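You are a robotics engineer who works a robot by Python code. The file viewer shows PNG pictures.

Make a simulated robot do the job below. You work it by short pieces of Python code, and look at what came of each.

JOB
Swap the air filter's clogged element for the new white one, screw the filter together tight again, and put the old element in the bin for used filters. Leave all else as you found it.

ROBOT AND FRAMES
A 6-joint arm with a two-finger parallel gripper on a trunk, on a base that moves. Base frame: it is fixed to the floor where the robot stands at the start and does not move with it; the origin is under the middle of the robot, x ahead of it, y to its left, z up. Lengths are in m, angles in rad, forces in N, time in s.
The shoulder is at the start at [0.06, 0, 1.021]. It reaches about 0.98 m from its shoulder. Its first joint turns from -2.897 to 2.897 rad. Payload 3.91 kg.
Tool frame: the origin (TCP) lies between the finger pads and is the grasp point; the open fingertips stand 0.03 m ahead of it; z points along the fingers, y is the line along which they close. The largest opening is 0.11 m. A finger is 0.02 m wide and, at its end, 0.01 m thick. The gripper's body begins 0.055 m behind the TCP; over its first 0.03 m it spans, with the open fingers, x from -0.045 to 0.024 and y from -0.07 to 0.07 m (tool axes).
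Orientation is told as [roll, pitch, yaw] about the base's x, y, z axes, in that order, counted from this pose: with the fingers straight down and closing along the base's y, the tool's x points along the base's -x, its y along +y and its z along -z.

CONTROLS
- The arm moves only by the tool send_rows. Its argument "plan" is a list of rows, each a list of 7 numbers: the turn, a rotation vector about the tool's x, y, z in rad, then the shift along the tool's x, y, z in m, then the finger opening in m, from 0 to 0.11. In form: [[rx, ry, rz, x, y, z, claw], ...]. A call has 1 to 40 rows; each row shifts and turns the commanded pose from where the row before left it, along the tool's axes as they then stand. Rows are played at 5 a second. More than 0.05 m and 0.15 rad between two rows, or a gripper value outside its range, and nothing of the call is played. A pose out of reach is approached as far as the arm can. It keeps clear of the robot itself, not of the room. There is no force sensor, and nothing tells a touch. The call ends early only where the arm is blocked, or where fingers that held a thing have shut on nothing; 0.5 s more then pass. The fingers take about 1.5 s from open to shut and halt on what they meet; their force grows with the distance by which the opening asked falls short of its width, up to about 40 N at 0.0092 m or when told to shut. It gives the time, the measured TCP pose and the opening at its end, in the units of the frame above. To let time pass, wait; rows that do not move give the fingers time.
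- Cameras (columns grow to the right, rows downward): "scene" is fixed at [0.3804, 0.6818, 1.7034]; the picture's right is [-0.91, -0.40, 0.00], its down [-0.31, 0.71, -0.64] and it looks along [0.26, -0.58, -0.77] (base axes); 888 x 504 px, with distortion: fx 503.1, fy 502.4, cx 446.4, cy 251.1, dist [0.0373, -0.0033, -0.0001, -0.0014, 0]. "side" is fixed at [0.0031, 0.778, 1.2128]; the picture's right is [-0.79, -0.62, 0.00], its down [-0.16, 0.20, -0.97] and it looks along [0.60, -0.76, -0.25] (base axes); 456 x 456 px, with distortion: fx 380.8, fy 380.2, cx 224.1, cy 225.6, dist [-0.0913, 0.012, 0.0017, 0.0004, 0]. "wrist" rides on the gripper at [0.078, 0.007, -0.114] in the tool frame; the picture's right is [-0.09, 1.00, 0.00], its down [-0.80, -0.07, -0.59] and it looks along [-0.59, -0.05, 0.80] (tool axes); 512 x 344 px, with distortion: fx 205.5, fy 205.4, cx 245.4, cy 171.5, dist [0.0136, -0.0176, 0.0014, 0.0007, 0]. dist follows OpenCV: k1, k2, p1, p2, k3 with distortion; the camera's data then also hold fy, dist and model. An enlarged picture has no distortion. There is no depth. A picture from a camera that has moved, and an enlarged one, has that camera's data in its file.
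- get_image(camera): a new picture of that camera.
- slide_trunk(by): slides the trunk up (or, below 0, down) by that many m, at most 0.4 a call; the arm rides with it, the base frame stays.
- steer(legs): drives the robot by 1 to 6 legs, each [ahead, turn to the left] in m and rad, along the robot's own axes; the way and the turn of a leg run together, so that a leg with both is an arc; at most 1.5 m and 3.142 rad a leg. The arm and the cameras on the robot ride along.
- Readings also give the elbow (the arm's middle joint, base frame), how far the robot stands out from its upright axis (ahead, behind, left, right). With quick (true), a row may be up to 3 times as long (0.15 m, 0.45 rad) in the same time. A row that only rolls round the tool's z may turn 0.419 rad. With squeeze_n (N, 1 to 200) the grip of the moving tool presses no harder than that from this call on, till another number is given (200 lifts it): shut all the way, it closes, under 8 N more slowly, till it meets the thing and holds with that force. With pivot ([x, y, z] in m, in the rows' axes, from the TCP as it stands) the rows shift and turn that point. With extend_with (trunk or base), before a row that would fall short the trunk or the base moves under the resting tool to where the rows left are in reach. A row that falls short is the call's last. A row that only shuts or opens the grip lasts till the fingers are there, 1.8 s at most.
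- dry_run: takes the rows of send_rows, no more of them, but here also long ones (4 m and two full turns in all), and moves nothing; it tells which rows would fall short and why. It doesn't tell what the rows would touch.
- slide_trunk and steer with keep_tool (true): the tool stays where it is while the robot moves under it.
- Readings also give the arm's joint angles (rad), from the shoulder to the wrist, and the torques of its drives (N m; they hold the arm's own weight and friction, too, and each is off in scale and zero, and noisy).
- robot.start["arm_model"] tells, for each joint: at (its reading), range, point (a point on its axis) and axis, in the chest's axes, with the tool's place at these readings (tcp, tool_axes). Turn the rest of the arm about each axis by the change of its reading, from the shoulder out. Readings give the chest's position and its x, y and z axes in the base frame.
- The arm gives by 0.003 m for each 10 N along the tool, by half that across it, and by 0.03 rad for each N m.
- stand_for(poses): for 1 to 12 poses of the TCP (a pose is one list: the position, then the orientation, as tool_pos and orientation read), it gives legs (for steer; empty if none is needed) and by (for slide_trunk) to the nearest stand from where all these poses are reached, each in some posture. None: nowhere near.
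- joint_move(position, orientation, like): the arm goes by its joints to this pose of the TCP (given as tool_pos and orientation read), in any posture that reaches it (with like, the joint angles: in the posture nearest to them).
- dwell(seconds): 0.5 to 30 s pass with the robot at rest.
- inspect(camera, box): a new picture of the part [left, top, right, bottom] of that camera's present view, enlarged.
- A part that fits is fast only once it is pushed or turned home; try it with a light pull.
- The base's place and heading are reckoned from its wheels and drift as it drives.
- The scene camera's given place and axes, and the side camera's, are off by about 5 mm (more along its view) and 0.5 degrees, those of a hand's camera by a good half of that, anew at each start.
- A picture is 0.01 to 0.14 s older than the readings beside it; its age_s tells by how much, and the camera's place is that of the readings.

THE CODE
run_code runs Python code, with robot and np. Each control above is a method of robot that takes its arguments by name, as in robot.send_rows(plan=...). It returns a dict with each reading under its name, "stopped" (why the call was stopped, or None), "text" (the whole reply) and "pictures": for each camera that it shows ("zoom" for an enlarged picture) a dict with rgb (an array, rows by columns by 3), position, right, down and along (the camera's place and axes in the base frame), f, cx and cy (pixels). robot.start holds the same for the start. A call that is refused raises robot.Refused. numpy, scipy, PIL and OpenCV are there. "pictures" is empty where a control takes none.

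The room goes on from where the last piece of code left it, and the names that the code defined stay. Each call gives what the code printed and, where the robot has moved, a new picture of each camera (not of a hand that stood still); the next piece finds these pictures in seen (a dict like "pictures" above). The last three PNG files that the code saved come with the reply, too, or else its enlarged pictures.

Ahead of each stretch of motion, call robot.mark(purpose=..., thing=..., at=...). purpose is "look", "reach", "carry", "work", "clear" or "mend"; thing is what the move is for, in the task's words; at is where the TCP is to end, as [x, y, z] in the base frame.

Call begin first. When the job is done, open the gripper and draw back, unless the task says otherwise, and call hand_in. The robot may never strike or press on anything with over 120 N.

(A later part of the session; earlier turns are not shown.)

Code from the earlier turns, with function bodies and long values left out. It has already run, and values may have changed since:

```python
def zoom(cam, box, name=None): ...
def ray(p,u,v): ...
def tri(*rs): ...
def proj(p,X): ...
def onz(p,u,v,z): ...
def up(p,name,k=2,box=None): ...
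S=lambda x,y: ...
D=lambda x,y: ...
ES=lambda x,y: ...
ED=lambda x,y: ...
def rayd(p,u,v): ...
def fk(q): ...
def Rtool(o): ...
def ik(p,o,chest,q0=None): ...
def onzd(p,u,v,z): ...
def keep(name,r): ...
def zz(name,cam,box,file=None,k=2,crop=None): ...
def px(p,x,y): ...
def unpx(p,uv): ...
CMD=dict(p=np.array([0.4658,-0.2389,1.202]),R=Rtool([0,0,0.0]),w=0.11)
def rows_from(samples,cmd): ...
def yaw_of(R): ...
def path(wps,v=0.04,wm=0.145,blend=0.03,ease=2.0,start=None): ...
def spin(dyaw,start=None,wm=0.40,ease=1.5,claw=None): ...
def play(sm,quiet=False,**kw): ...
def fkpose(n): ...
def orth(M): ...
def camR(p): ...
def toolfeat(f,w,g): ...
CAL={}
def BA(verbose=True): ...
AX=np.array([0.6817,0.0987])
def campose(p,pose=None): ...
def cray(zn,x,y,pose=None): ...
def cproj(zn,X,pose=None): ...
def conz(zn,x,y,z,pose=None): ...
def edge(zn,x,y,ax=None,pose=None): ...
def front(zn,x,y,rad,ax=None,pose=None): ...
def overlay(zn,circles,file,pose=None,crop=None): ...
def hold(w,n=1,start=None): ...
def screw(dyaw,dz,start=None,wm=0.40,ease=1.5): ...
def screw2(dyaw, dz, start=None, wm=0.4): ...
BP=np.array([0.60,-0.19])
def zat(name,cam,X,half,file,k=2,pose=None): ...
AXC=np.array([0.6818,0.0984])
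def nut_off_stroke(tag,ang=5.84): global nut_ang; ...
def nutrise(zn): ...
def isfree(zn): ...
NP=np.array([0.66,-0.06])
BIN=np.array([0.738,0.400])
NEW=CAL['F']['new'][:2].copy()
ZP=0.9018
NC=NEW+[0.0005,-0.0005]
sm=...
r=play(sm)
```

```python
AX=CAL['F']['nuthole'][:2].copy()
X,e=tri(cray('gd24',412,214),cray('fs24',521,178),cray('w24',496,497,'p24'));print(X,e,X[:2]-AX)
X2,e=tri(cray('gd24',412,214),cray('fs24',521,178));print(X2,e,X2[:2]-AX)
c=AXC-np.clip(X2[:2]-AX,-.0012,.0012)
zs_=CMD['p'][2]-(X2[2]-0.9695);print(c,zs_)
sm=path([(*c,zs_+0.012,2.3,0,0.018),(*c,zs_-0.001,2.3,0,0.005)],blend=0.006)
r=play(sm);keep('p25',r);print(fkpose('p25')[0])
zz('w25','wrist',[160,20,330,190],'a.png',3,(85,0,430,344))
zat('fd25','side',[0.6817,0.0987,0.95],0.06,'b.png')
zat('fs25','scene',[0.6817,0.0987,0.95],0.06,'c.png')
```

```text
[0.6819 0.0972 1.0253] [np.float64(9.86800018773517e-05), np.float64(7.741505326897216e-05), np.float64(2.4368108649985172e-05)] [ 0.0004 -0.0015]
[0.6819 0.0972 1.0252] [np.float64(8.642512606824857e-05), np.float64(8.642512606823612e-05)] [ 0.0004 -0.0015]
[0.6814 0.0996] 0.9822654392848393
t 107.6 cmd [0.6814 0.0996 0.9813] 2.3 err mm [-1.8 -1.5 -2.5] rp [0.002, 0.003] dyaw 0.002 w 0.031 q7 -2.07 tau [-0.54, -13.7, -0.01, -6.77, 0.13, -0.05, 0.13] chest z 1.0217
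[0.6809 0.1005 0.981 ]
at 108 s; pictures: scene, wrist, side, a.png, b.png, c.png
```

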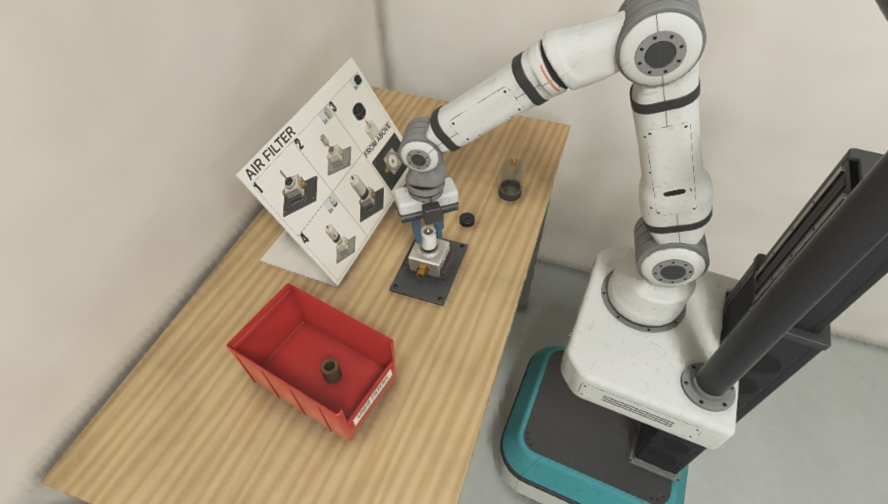

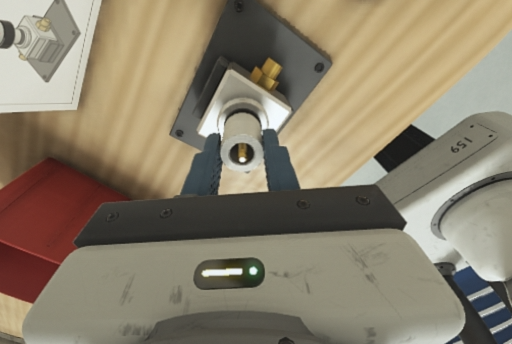

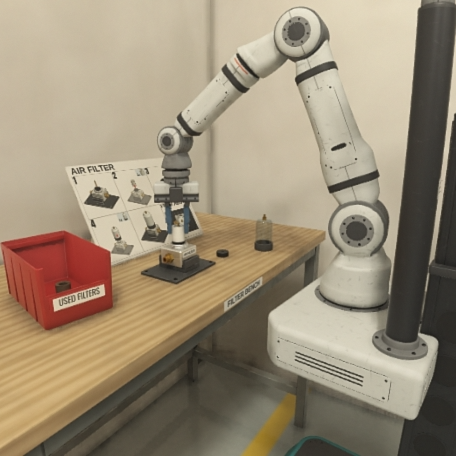

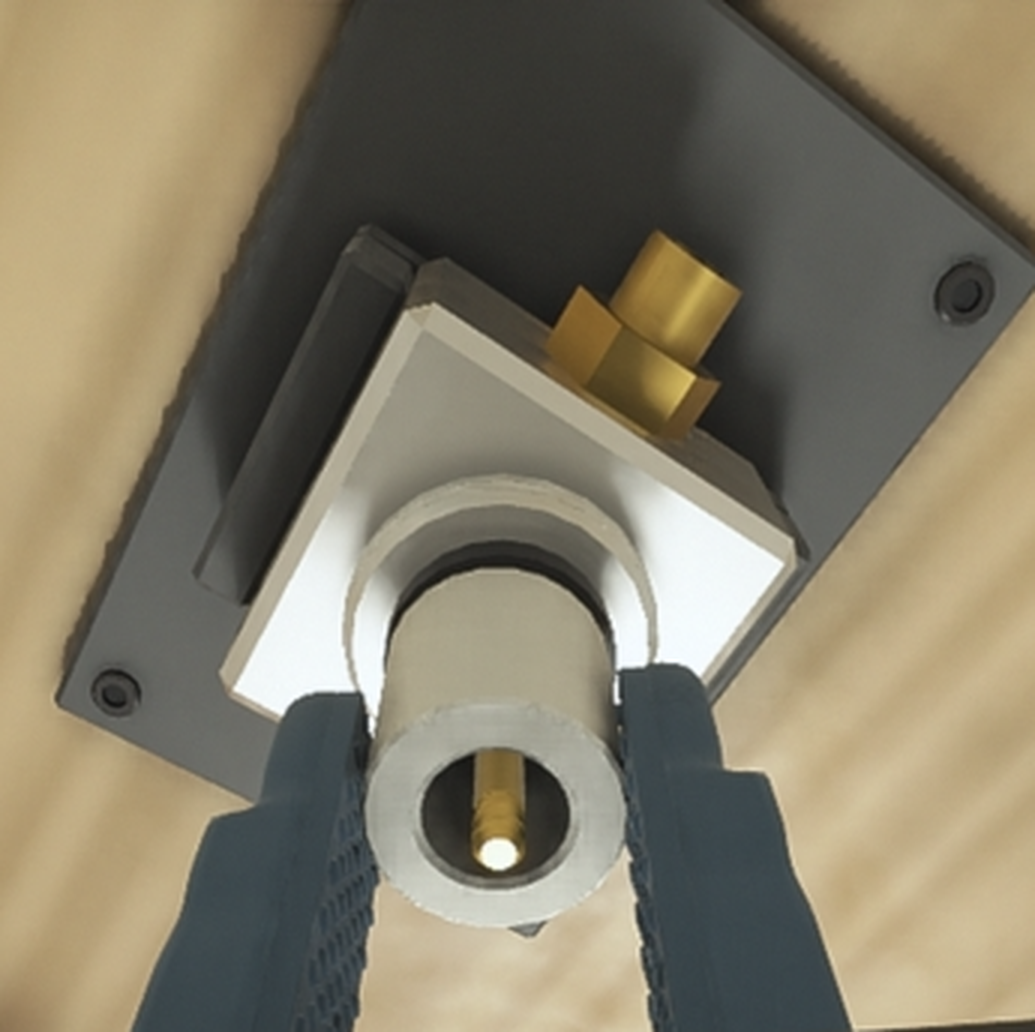

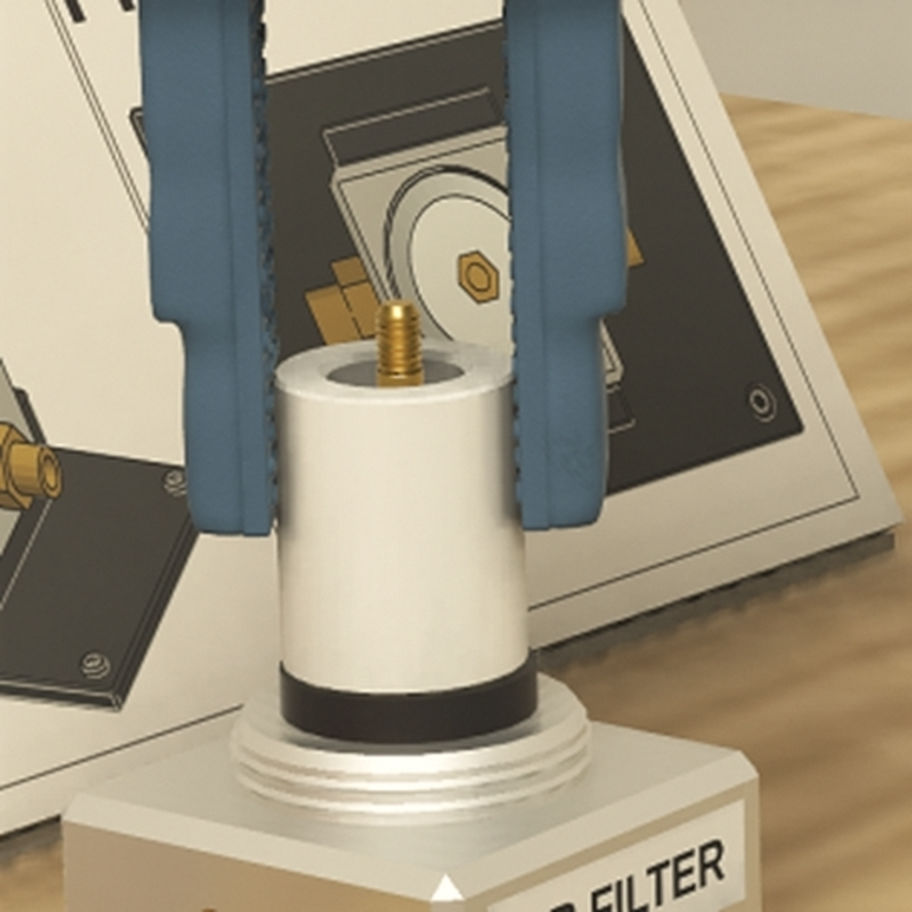

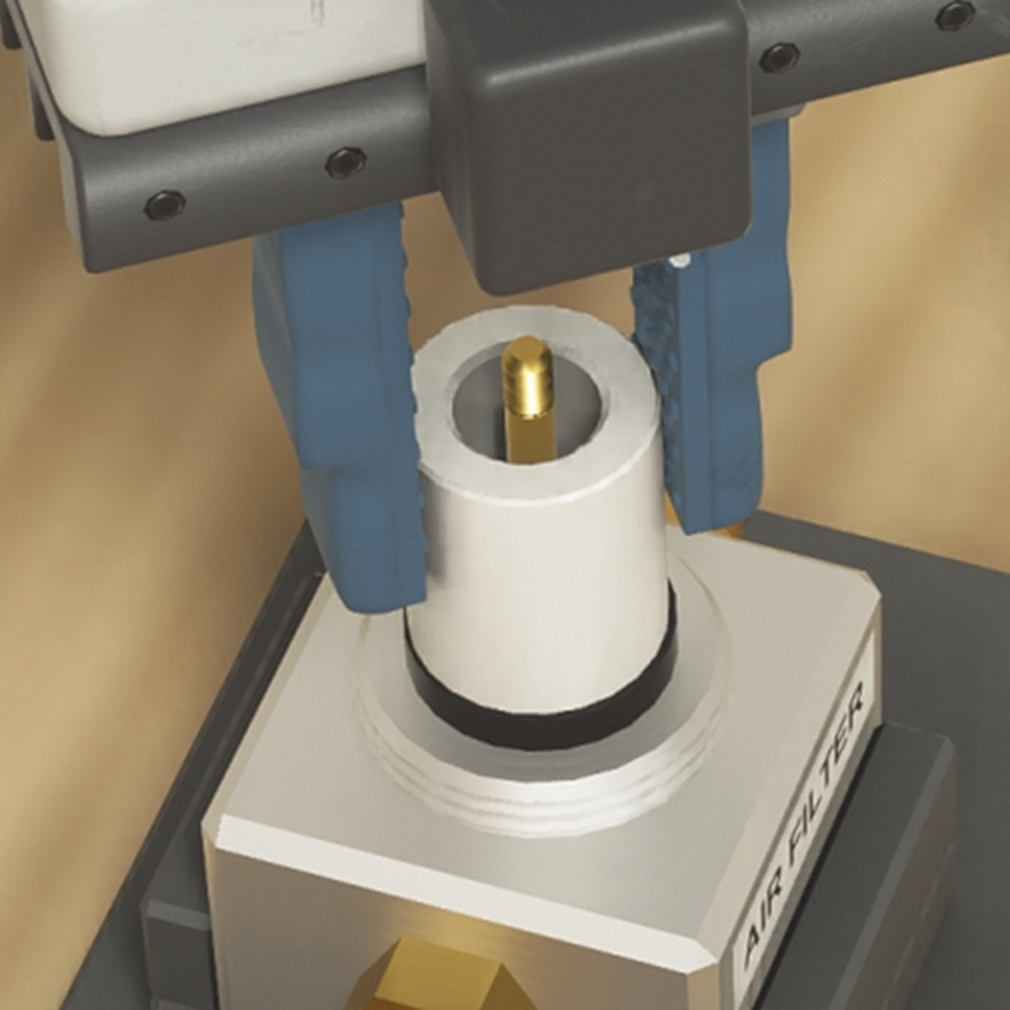

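```python
zat('nd','side',[*NP,0.86],0.05,'a.png')
zat('ns','scene',[*NP,0.86],0.05,'b.png')
zat('bws','scene',[*BP,0.90],0.075,'c.png')
```

```text
at 108 s; pictures: a.png, b.png, c.png
```

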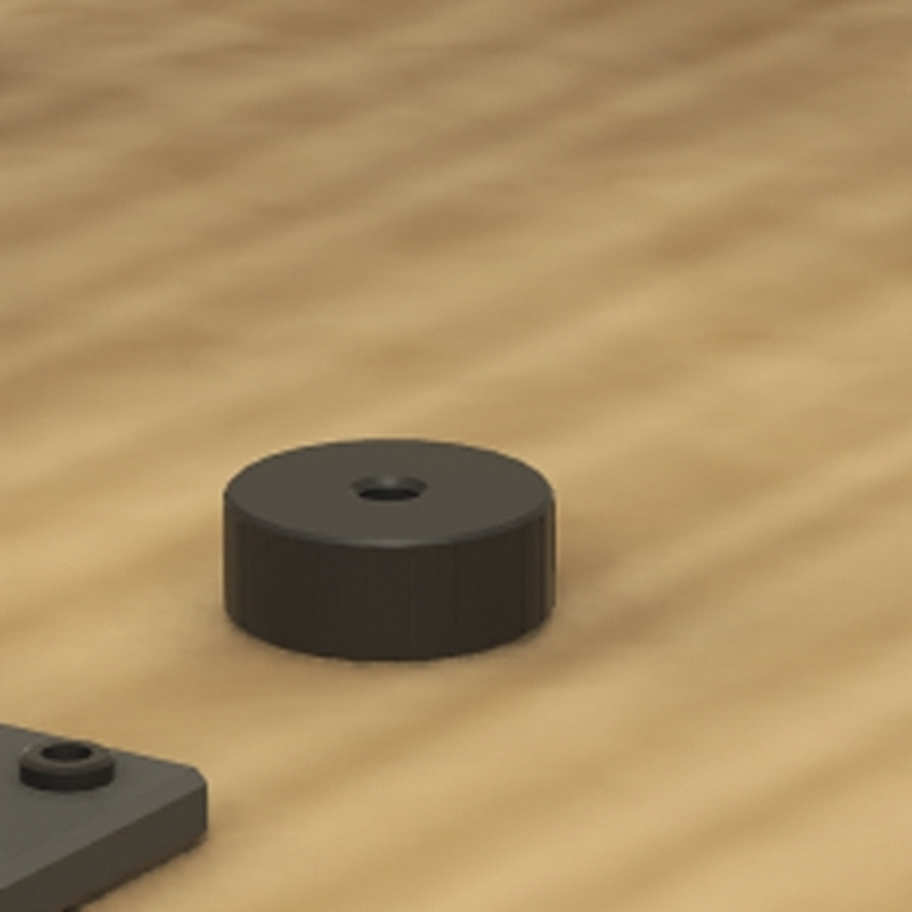

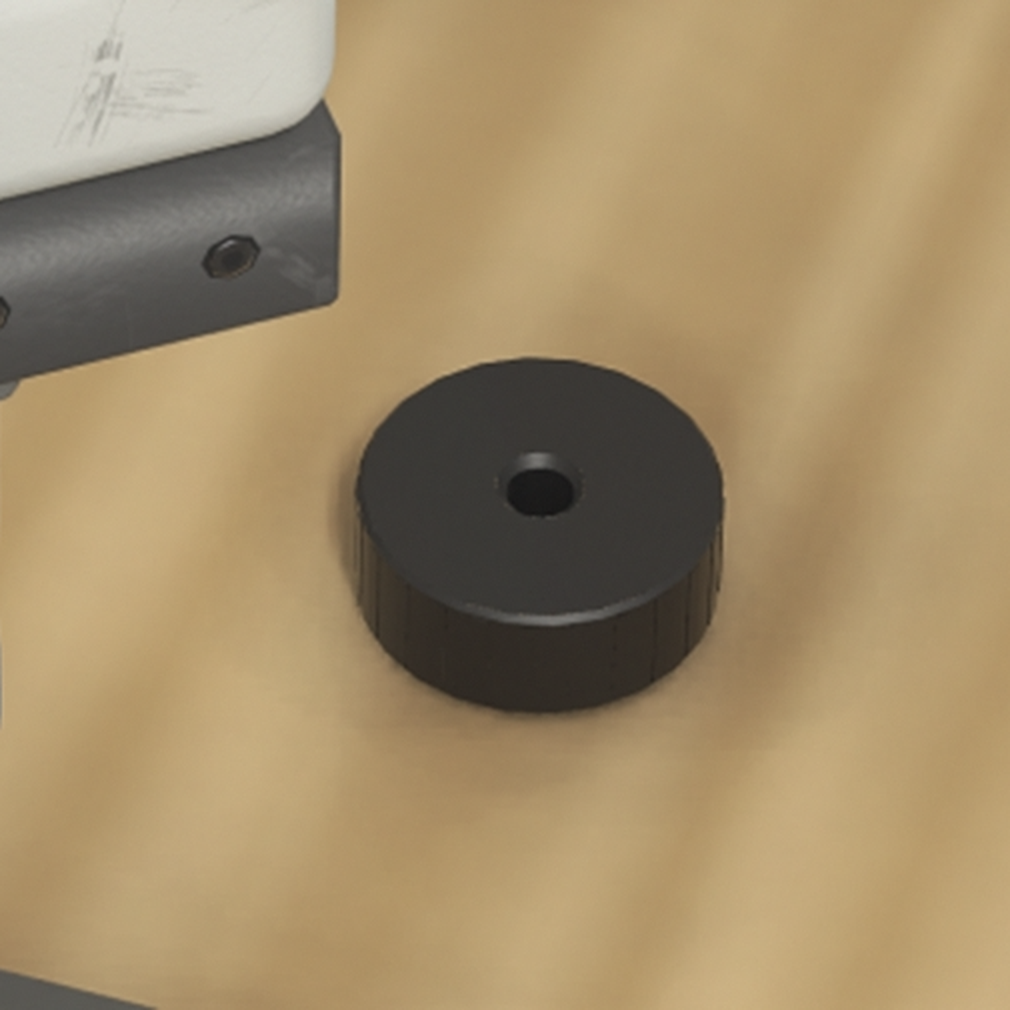

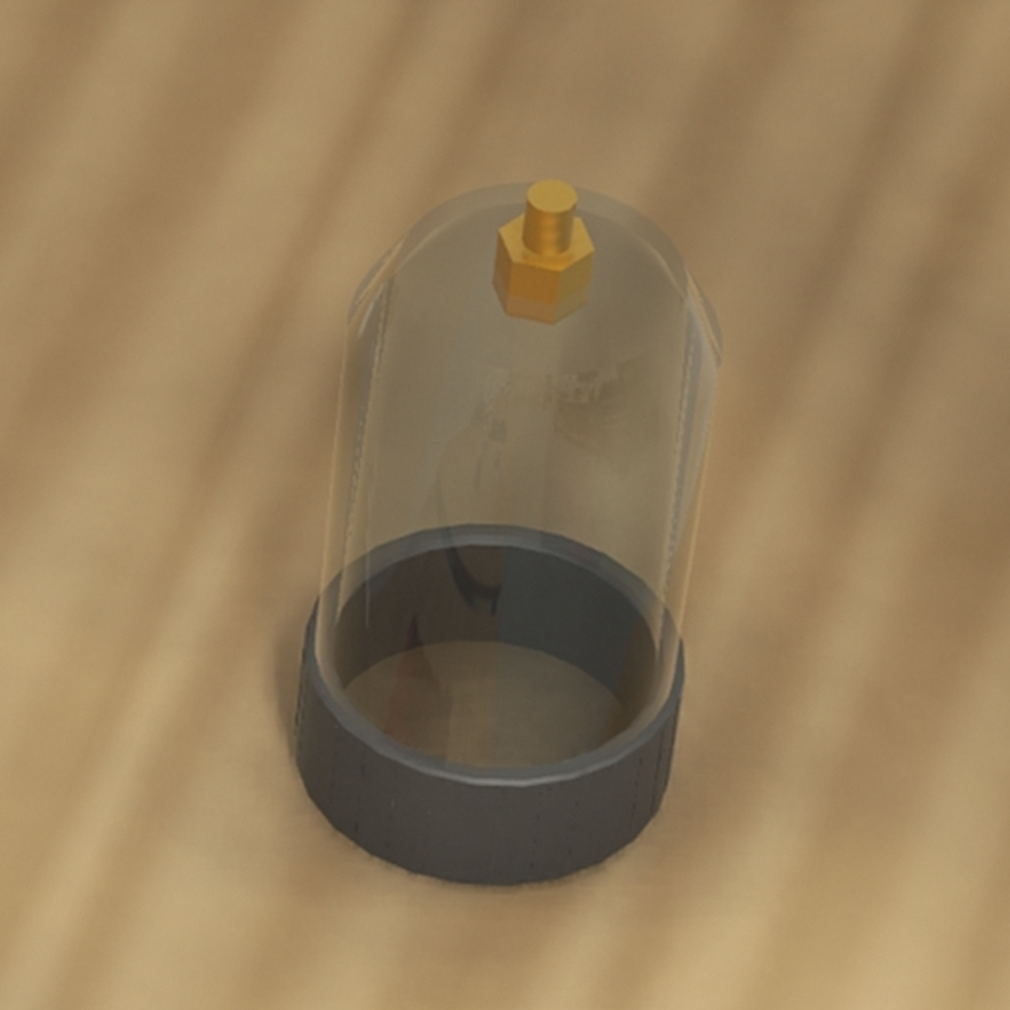

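```python
XN,e=tri(cray('nd',389.5,488.5),cray('ns',540,484));print(XN,e)
zat('bwd','side',[*BP,0.91],0.07,'c.png')
robot.mark(purpose='clear',thing="new white element",at=[*map(float,AXC),1.04])
r=play(hold(0.052),squeeze_n=200)
NC=XN[:2]+[0.0005,-0.0003]
robot.mark(purpose='reach',thing="nut that holds the element",at=[*map(float,NC),0.8825])
sm=path([(*CMD['p'][:2],1.055,2.35,0.052,0.03),(0.664,-0.04,1.035,2.6,0.052,0.04),(*NC,0.96,2.7,0.052,0.04),(*NC,0.8825,2.7,0.052,0.022)],blend=0.025)
print(np.array(sm)[:7])
r=play(sm);keep('p26',r);print(fkpose('p26')[0])
zz('w26','wrist',[160,20,330,190],'a.png',3,(85,0,430,344))
zat('fd26','side',[0.6817,0.0987,0.95],0.06,'b.png')
```

```text
[ 0.6602 -0.0596  0.8639] [np.float64(1.0281471267892842e-05), np.float64(1.0281471268279008e-05)]
t 108.3 cmd [0.6814 0.0996 0.9813] 2.3 err mm [-0.6 -0.4 -2. ] rp [0.002, 0.003] dyaw 0.002 w 0.052 q7 -2.072 tau [-0.51, -14.72, -0.25, -7.79, 0.06, -0.05, 0.12] chest z 1.0217
[[ 0.6814  0.0996  0.9887  2.305   0.052 ]
 [ 0.6814  0.0996  1.011   2.3202  0.052 ]
 [ 0.6812  0.098   1.041   2.3435  0.052 ]
 [ 0.6772  0.0662  1.0502  2.4098  0.052 ]
 [ 0.6724  0.0273  1.0446  2.4795  0.052 ]
 [ 0.6675 -0.0116  1.0391  2.5492  0.052 ]
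 [ 0.6634 -0.0434  1.0191  2.6198  0.052 ]]
t 111.4 cmd [ 0.6607 -0.0599  0.8825] 2.7 err mm [-0.6 -0.7 -1.7] rp [0.002, 0.0] dyaw 0.002 w 0.052 q7 -2.843 tau [-0.85, -15.4, -0.25, -5.9, 0.07, -0.12, 0.12] chest z 1.0217
[ 0.6611 -0.0609  0.8811]
at 111 s; pictures: scene, wrist, side, c.png, a.png, b.png
```

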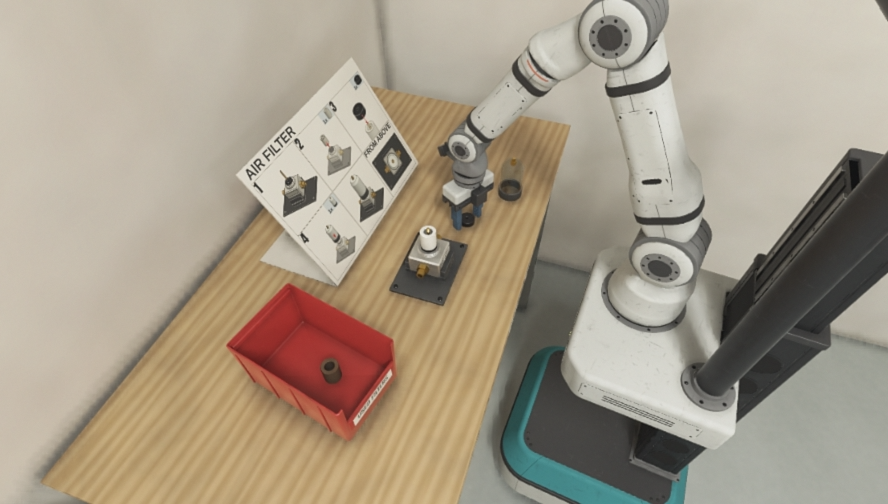

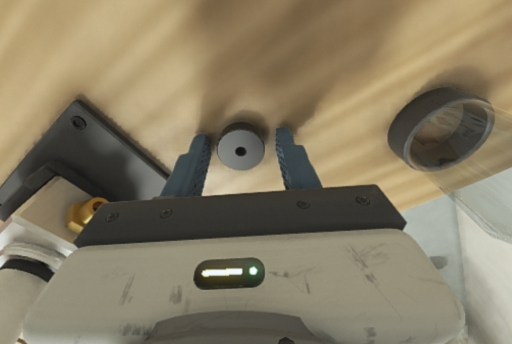

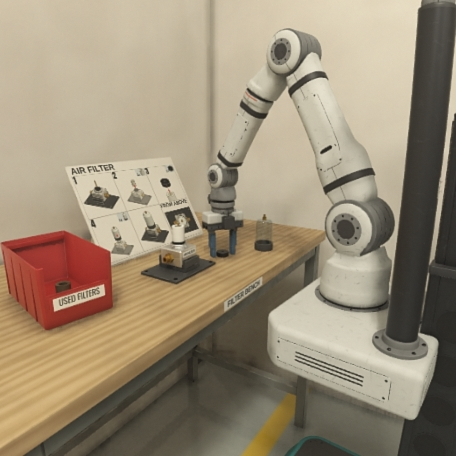

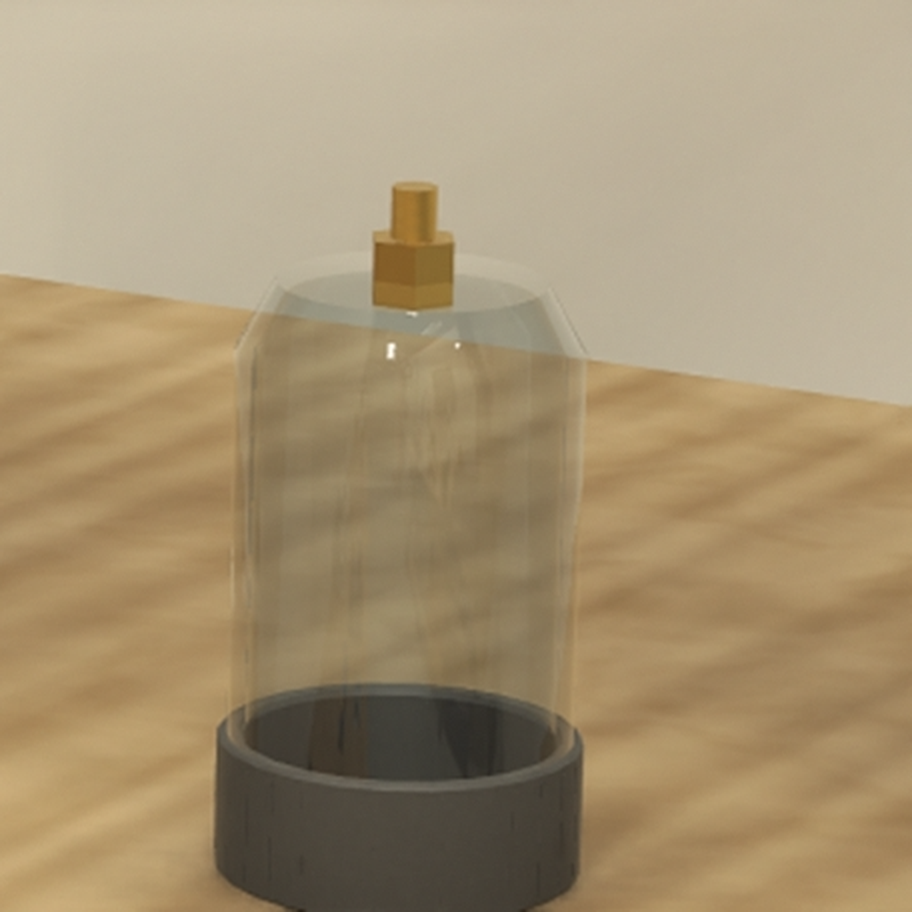

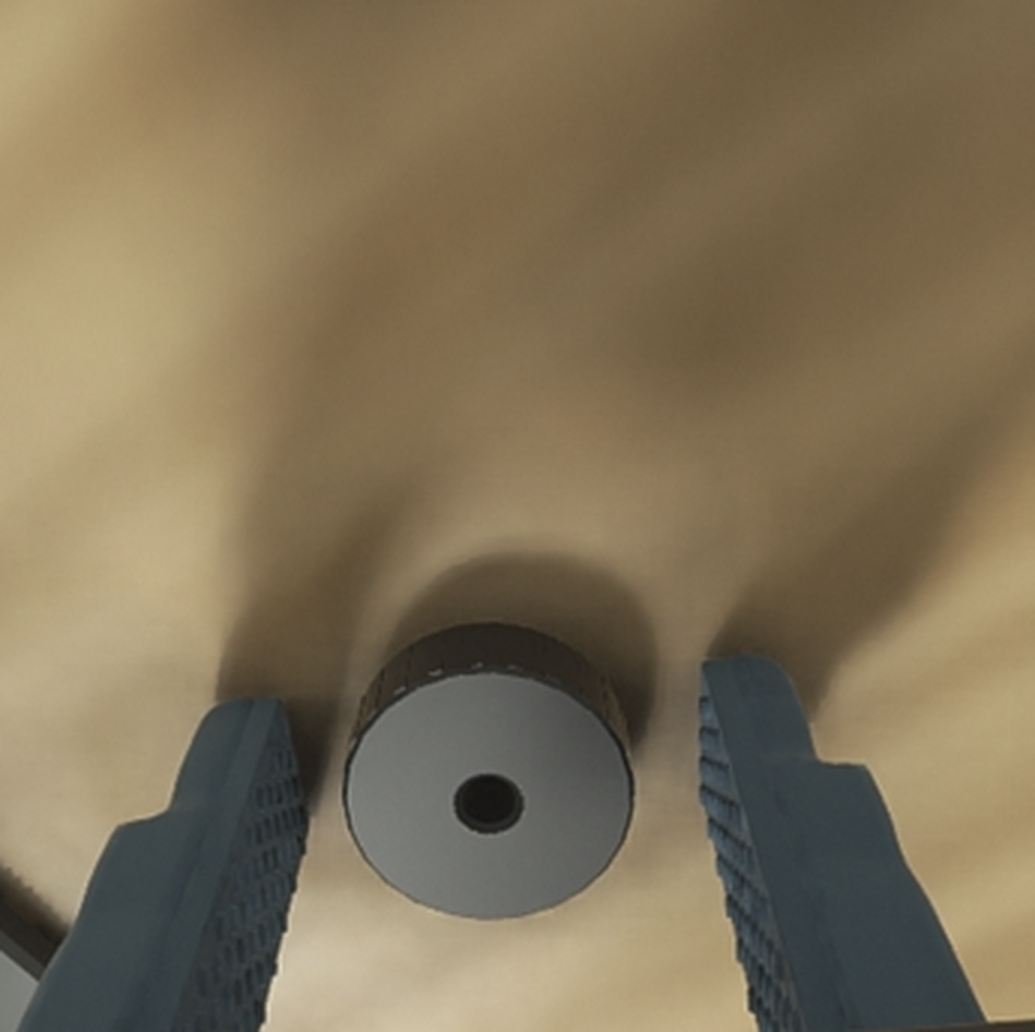

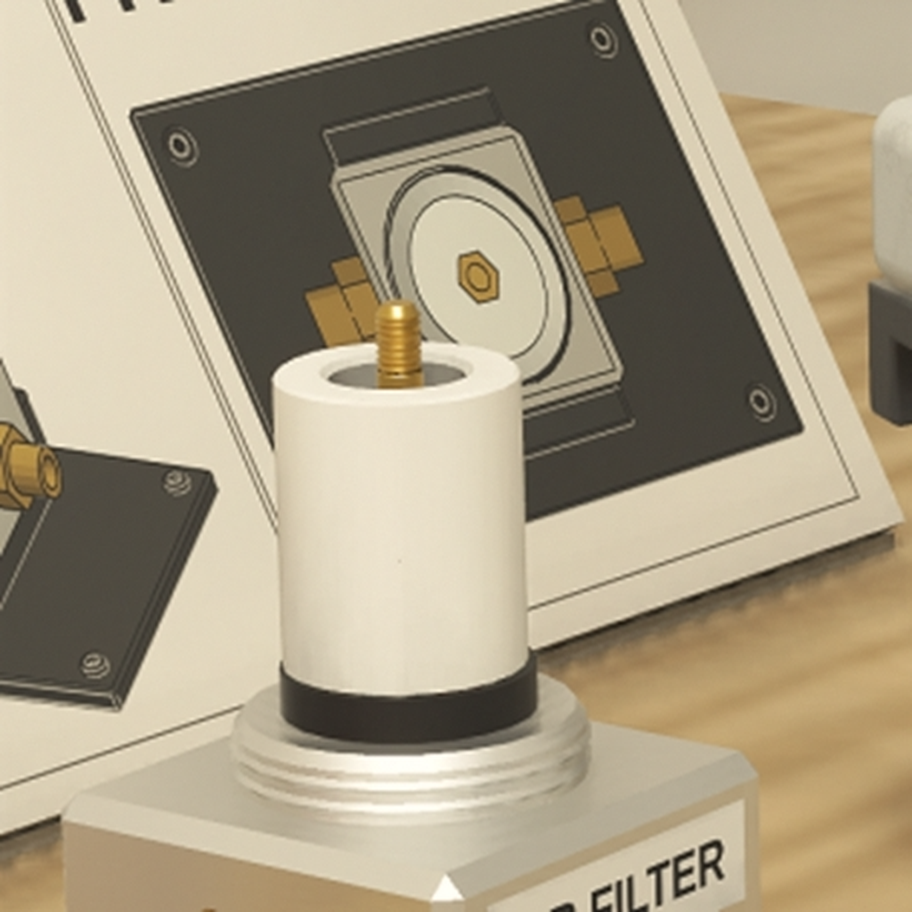

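```python
XB,e=tri(cray('bwd',415,186.5),cray('bws',552,196));print(XB,e)
s=np.array([*(CMD['p']+[-0.0006,0.0011,0]),2.7,0.044])
sm=[s]+hold(0.0,start=s)
r=play(sm)
robot.mark(purpose='carry',thing="nut that holds the element",at=[*map(float,AXC),1.005])
sm=path([(*CMD['p'][:2],0.98,2.75,0,0.035),(0.665,-0.025,1.045,2.85,0,0.045),(*AXC,1.05,3.14,0,0.04),(*AXC,1.016,3.14,0,0.015)],blend=0.025)
r=play(sm);keep('p27',r);print(fkpose('p27')[0])
zz('w27','wrist',[160,20,330,190],'a.png',3,(85,0,430,344))
zat('gd27','side',[0.6817,0.0987,1.0],0.07,'b.png')
zat('gs27','scene',[0.6817,0.0987,0.98],0.06,'c.png')
```

```text
[ 0.6006 -0.1896  0.96  ] [np.float64(2.4743273520020415e-05), np.float64(2.4743273520081117e-05)]
t 112.3 cmd [ 0.6601 -0.0588  0.8825] 2.7 err mm [-1.  -1.  -1.1] rp [0.002, 0.0] dyaw 0.004 w 0.0348 q7 -2.841 tau [-0.27, -15.15, -0.08, -6.13, 0.13, -0.08, 0.09] chest z 1.0217
t 115.1 cmd [0.6818 0.0984 1.016 ] 3.14 err mm [-0.7  0.4 -1.7] rp [0.0, -0.004] dyaw 0.0 w 0.0348 q7 -2.916 tau [-0.24, -14.08, -0.07, -8.08, 0.03, -0.16, 0.11] chest z 1.0217
[0.6818 0.0985 1.0147]
at 115 s; pictures: scene, wrist, side, a.png, b.png, c.png
```

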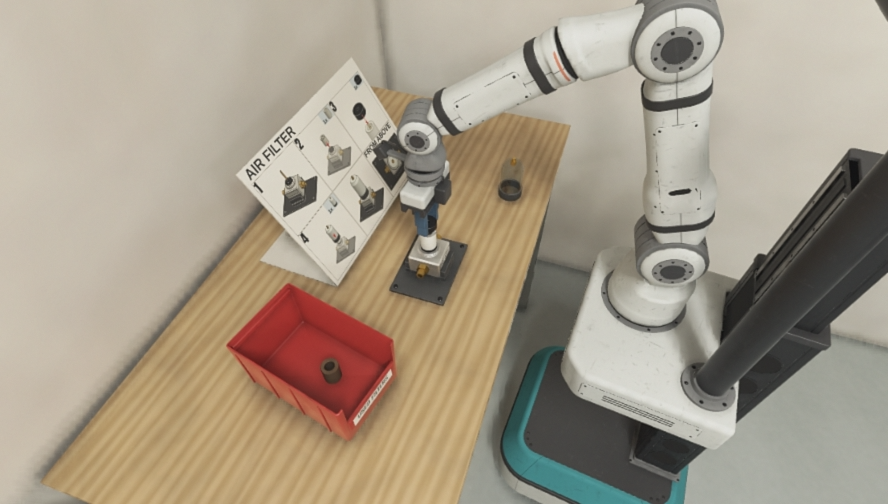

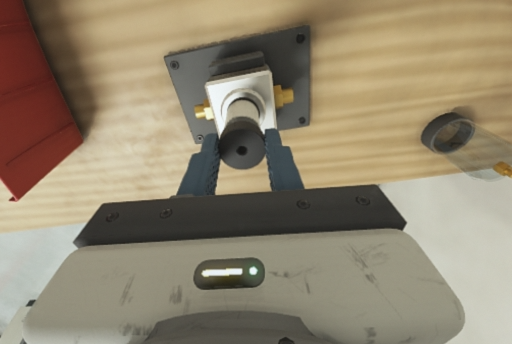

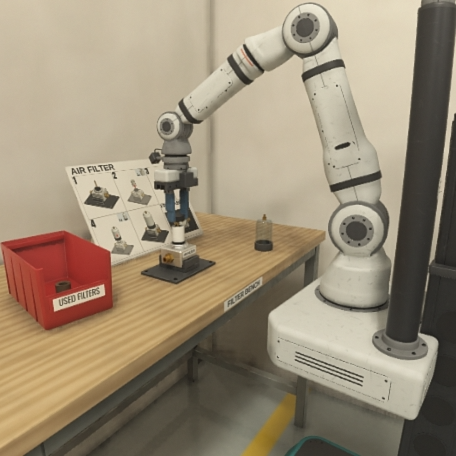

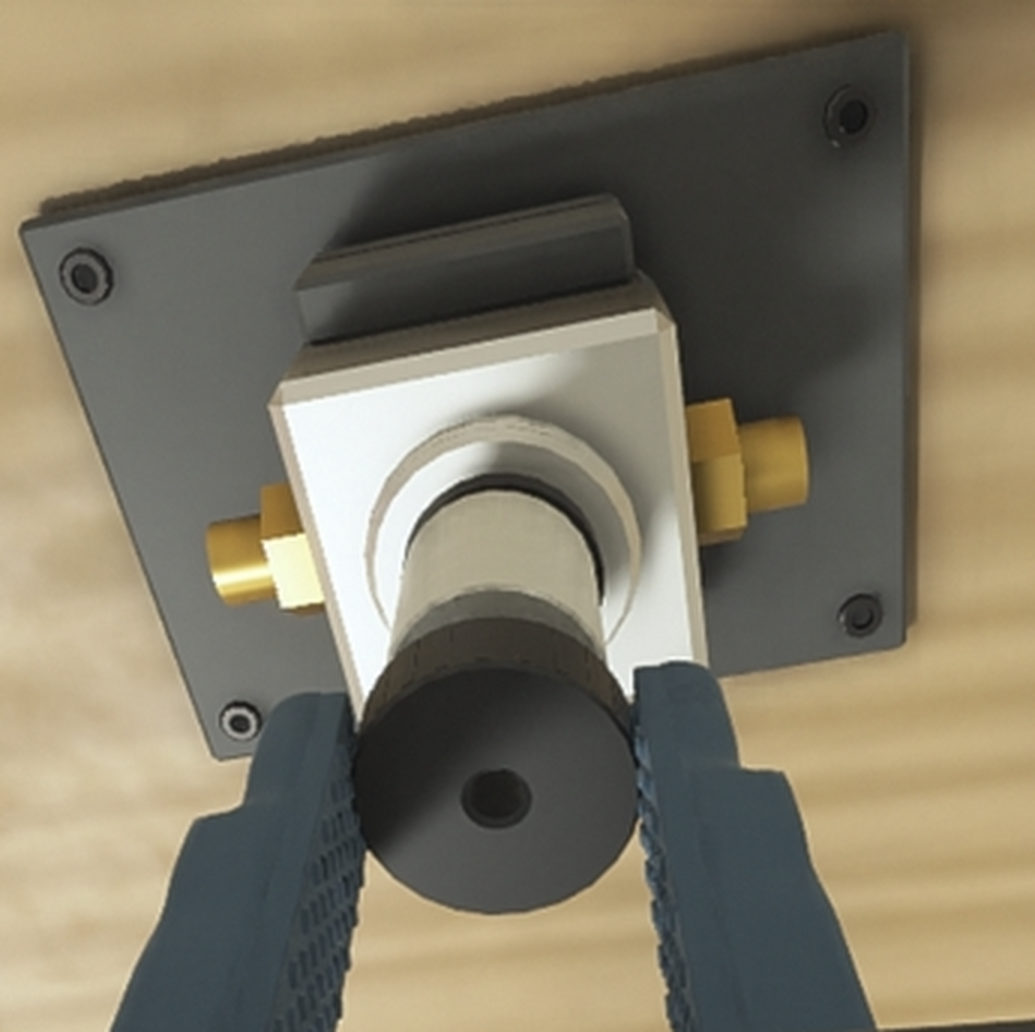

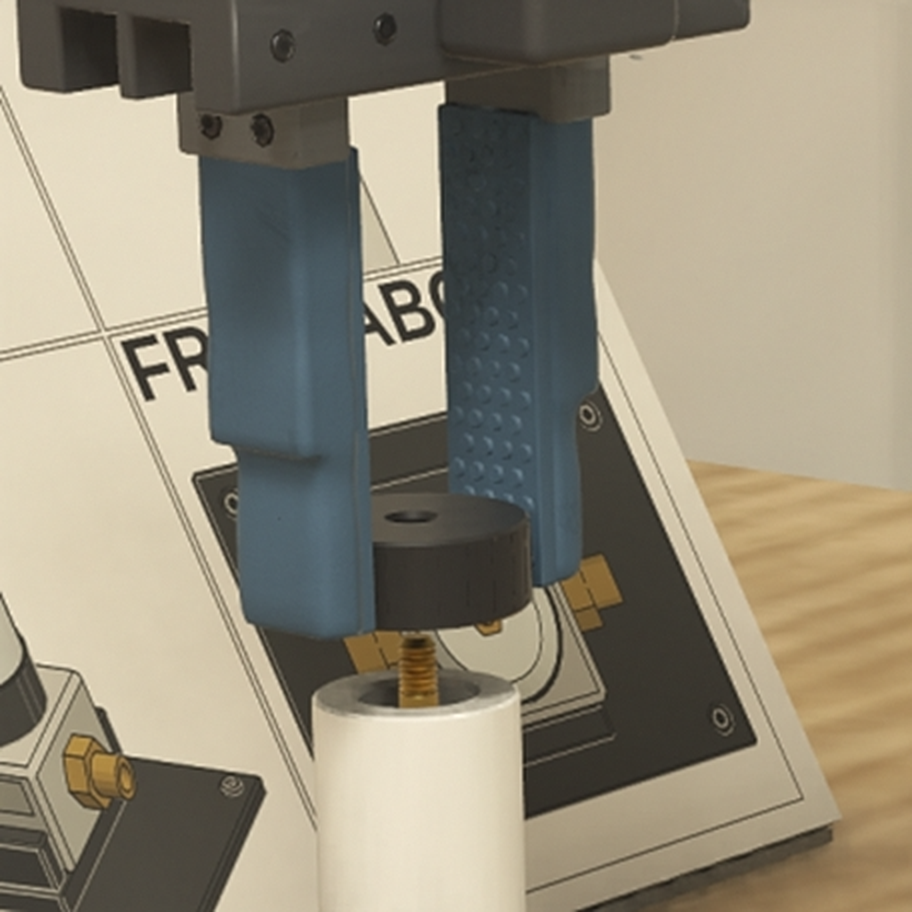

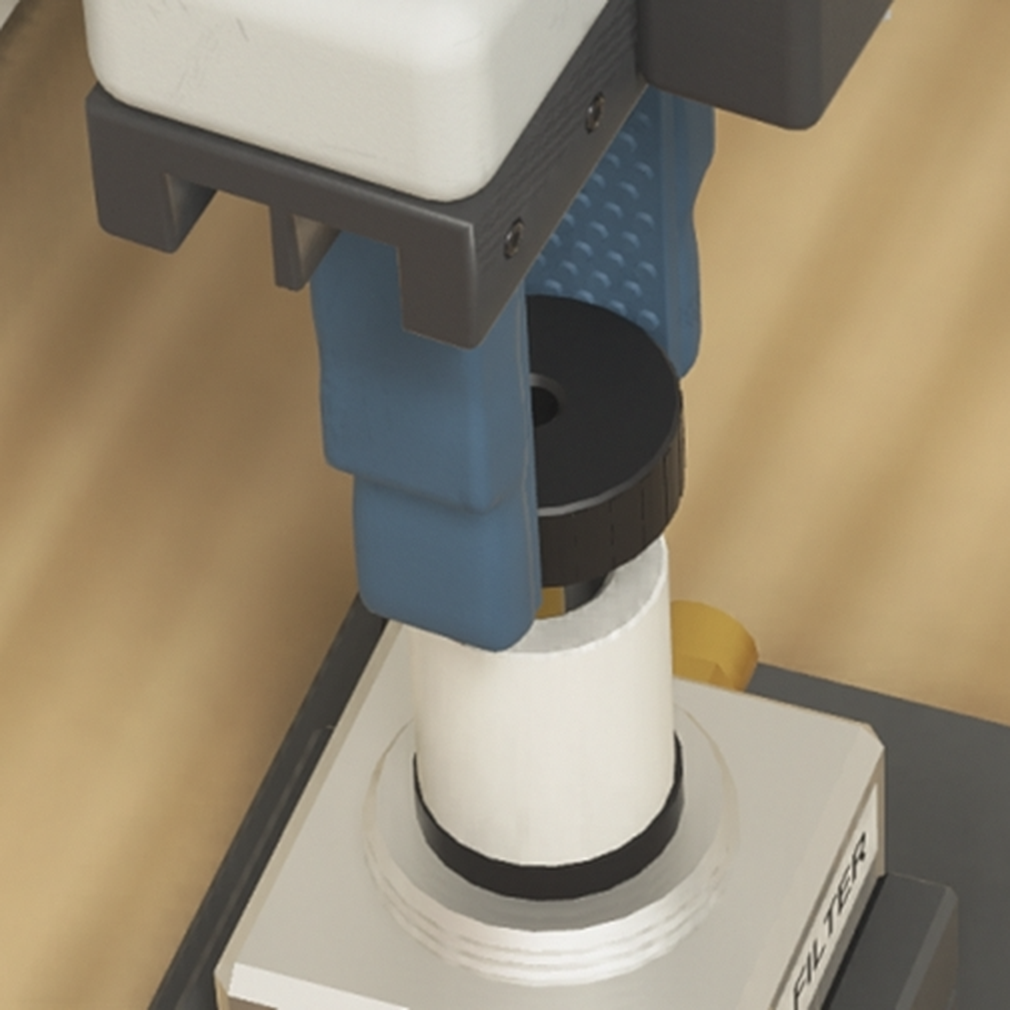

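```python
X,e=tri(cray('gd27',411,517),cray('gs27',525,402));print(X,e,X[:2]-AX)
def nshot(tag,f='c.png'):
    zat('gd'+tag,'side',[0.6817,0.0987,1.0],0.07,f);h=nutrise('gd'+tag);print('rise',h);return h
if np.linalg.norm(X[:2]-AX)<0.001:
    r=play(path([(*AXC,1.0048,3.14,0,0.004)]));keep('p28',r)
    h=nshot('28','b.png')
    if h[0]<4.7:
        robot.mark(purpose='work',thing="nut that holds the element",at=[*map(float,AXC),1.001])
        r=play(screw(-5.84,-0.00093));keep('p29',r);nshot('29')
```

```text
[0.6815 0.0991 0.9973] [np.float64(0.00018197923197515336), np.float64(0.0001819792319750949)] [-0.      0.0004]
t 116.3 cmd [0.6818 0.0984 1.0048] 3.14 err mm [-0.9 -1.4 -0.8] rp [0.0, -0.002] dyaw 0.0 w 0.0348 q7 -2.916 tau [-0.1, -12.3, -0.22, -7.07, 0.13, 0.03, 0.09] chest z 1.0218
rise (4.0, 0.0, 0.99)
t 120.1 cmd [0.6818 0.0984 1.0039] -2.7 err mm [-2.  -0.9 -0.1] rp [0.0, -0.002] dyaw 0.003 w 0.0348 q7 2.923 tau [-0.42, -12.03, -0.16, -6.19, 0.12, -0.03, 0.15] chest z 1.0218
rise (0.22, 1.83, 0.07)
at 120 s; pictures: scene, wrist, side, b.png, c.png
```

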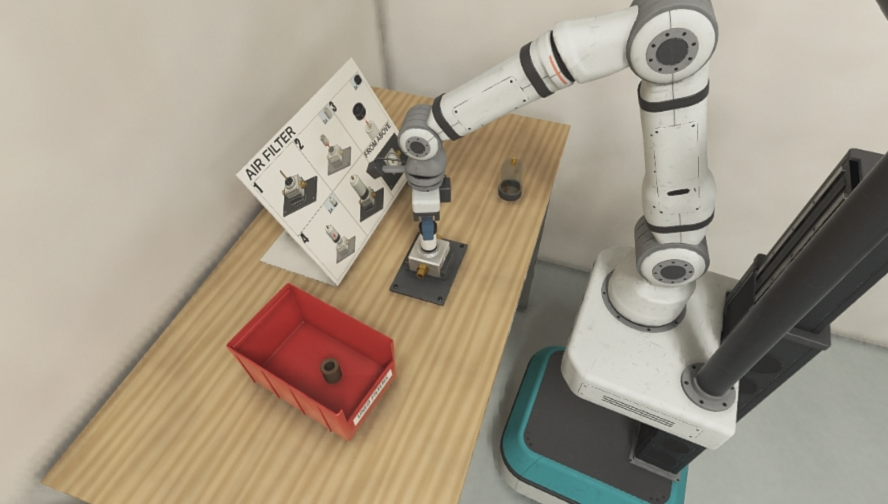

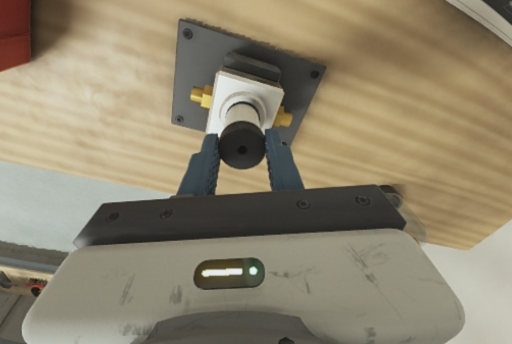

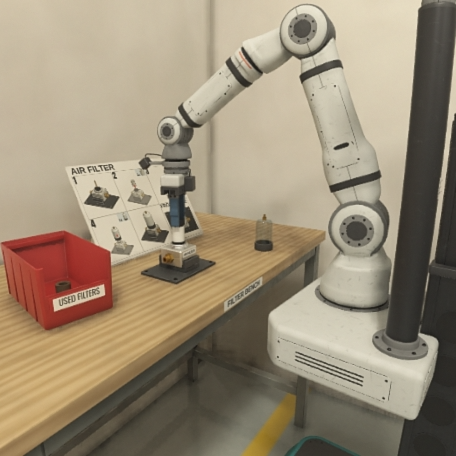

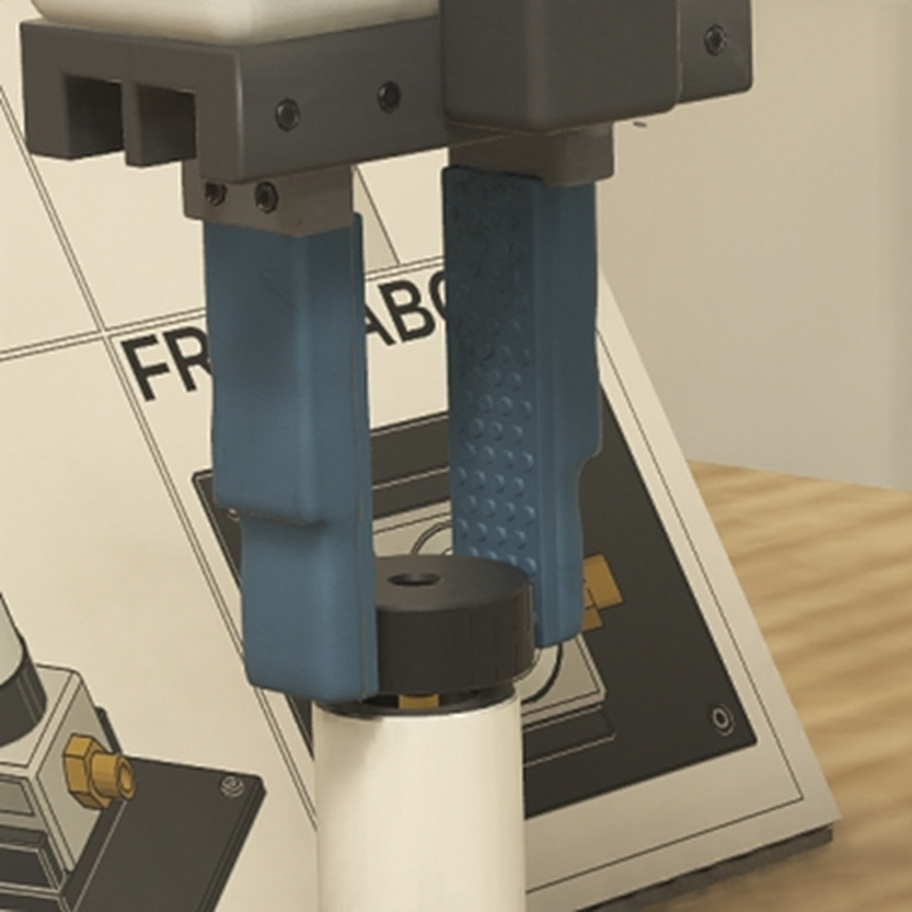

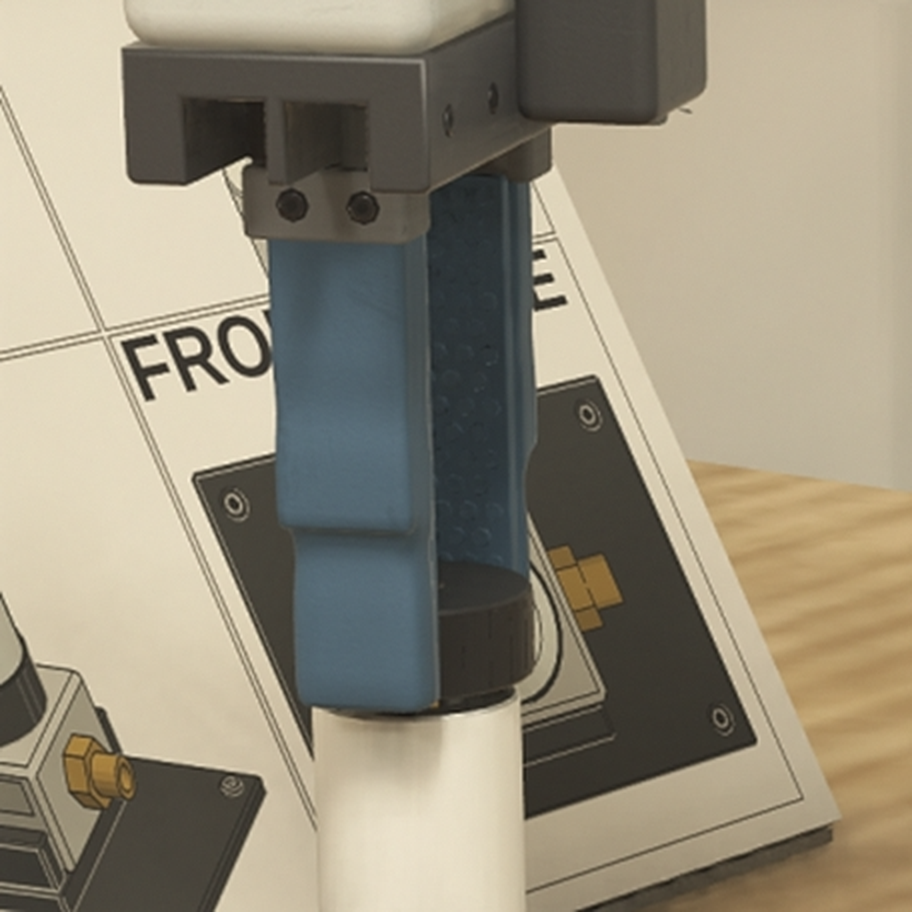

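```python
ZN=1.0015
def wind_on(z,wopen):
    sm=hold(wopen);sm+=screw(3.14-CMD['yaw'],z-CMD['p'][2],start=sm[-1]);sm+=hold(0.0,start=sm[-1]);return play(sm)
exp=4.0
for i in range(3):
    exp-=0.93
    r=wind_on(ZN+exp*1e-3,0.048);h=nshot('3%d'%i)
    if abs(h[0]-exp)>0.4 or i==2: break
    r=play(screw(-5.84,-0.0012))
    if r['stopped'] or r['joint torques'][6]>0.3: break
```

```text
t 125.5 cmd [0.6818 0.0984 1.0046] 3.14 err mm [-0.9 -0.9 -3.3] rp [0.001, 0.003] dyaw 0.006 w 0.0347 q7 -2.92 tau [-0.53, -13.87, -0.12, -7.76, 0.07, -0.22, 0.05] chest z 1.0217
rise (3.06, -0.08, 0.99)
t 129.3 cmd [0.6818 0.0984 1.0034] -2.7 err mm [-0.6  0.1 -2.3] rp [-0.004, -0.003] dyaw -0.002 w 0.0347 q7 2.922 tau [-0.44, -14.13, -0.09, -7.9, 0.16, -0.16, 0.07] chest z 1.0217
t 134.3 cmd [0.6818 0.0984 1.0036] 3.14 err mm [-0.8  0.2 -3. ] rp [-0.001, 0.001] dyaw 0.001 w 0.0348 q7 -2.915 tau [-0.44, -14.22, -0.37, -7.83, 0.15, -0.26, 0.09] chest z 1.0217
rise (2.11, 0.0, 0.99)
t 138.1 cmd [0.6818 0.0984 1.0024] -2.7 err mm [-1.1 -0.2 -2.6] rp [-0.002, 0.001] dyaw -0.002 w 0.0348 q7 2.925 tau [-0.86, -13.91, -0.32, -7.89, 0.0, -0.07, 0.11] chest z 1.0217
t 143.5 cmd [0.6818 0.0984 1.0027] 3.14 err mm [-1.3  0.  -2.8] rp [0.002, -0.002] dyaw 0.003 w 0.0346 q7 -2.915 tau [-0.61, -14.16, -0.18, -8.11, 0.01, -0.14, 0.16] chest z 1.0217
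rise (1.24, 0.0, 0.99)
at 144 s; pictures: scene, wrist, side, c.png
```

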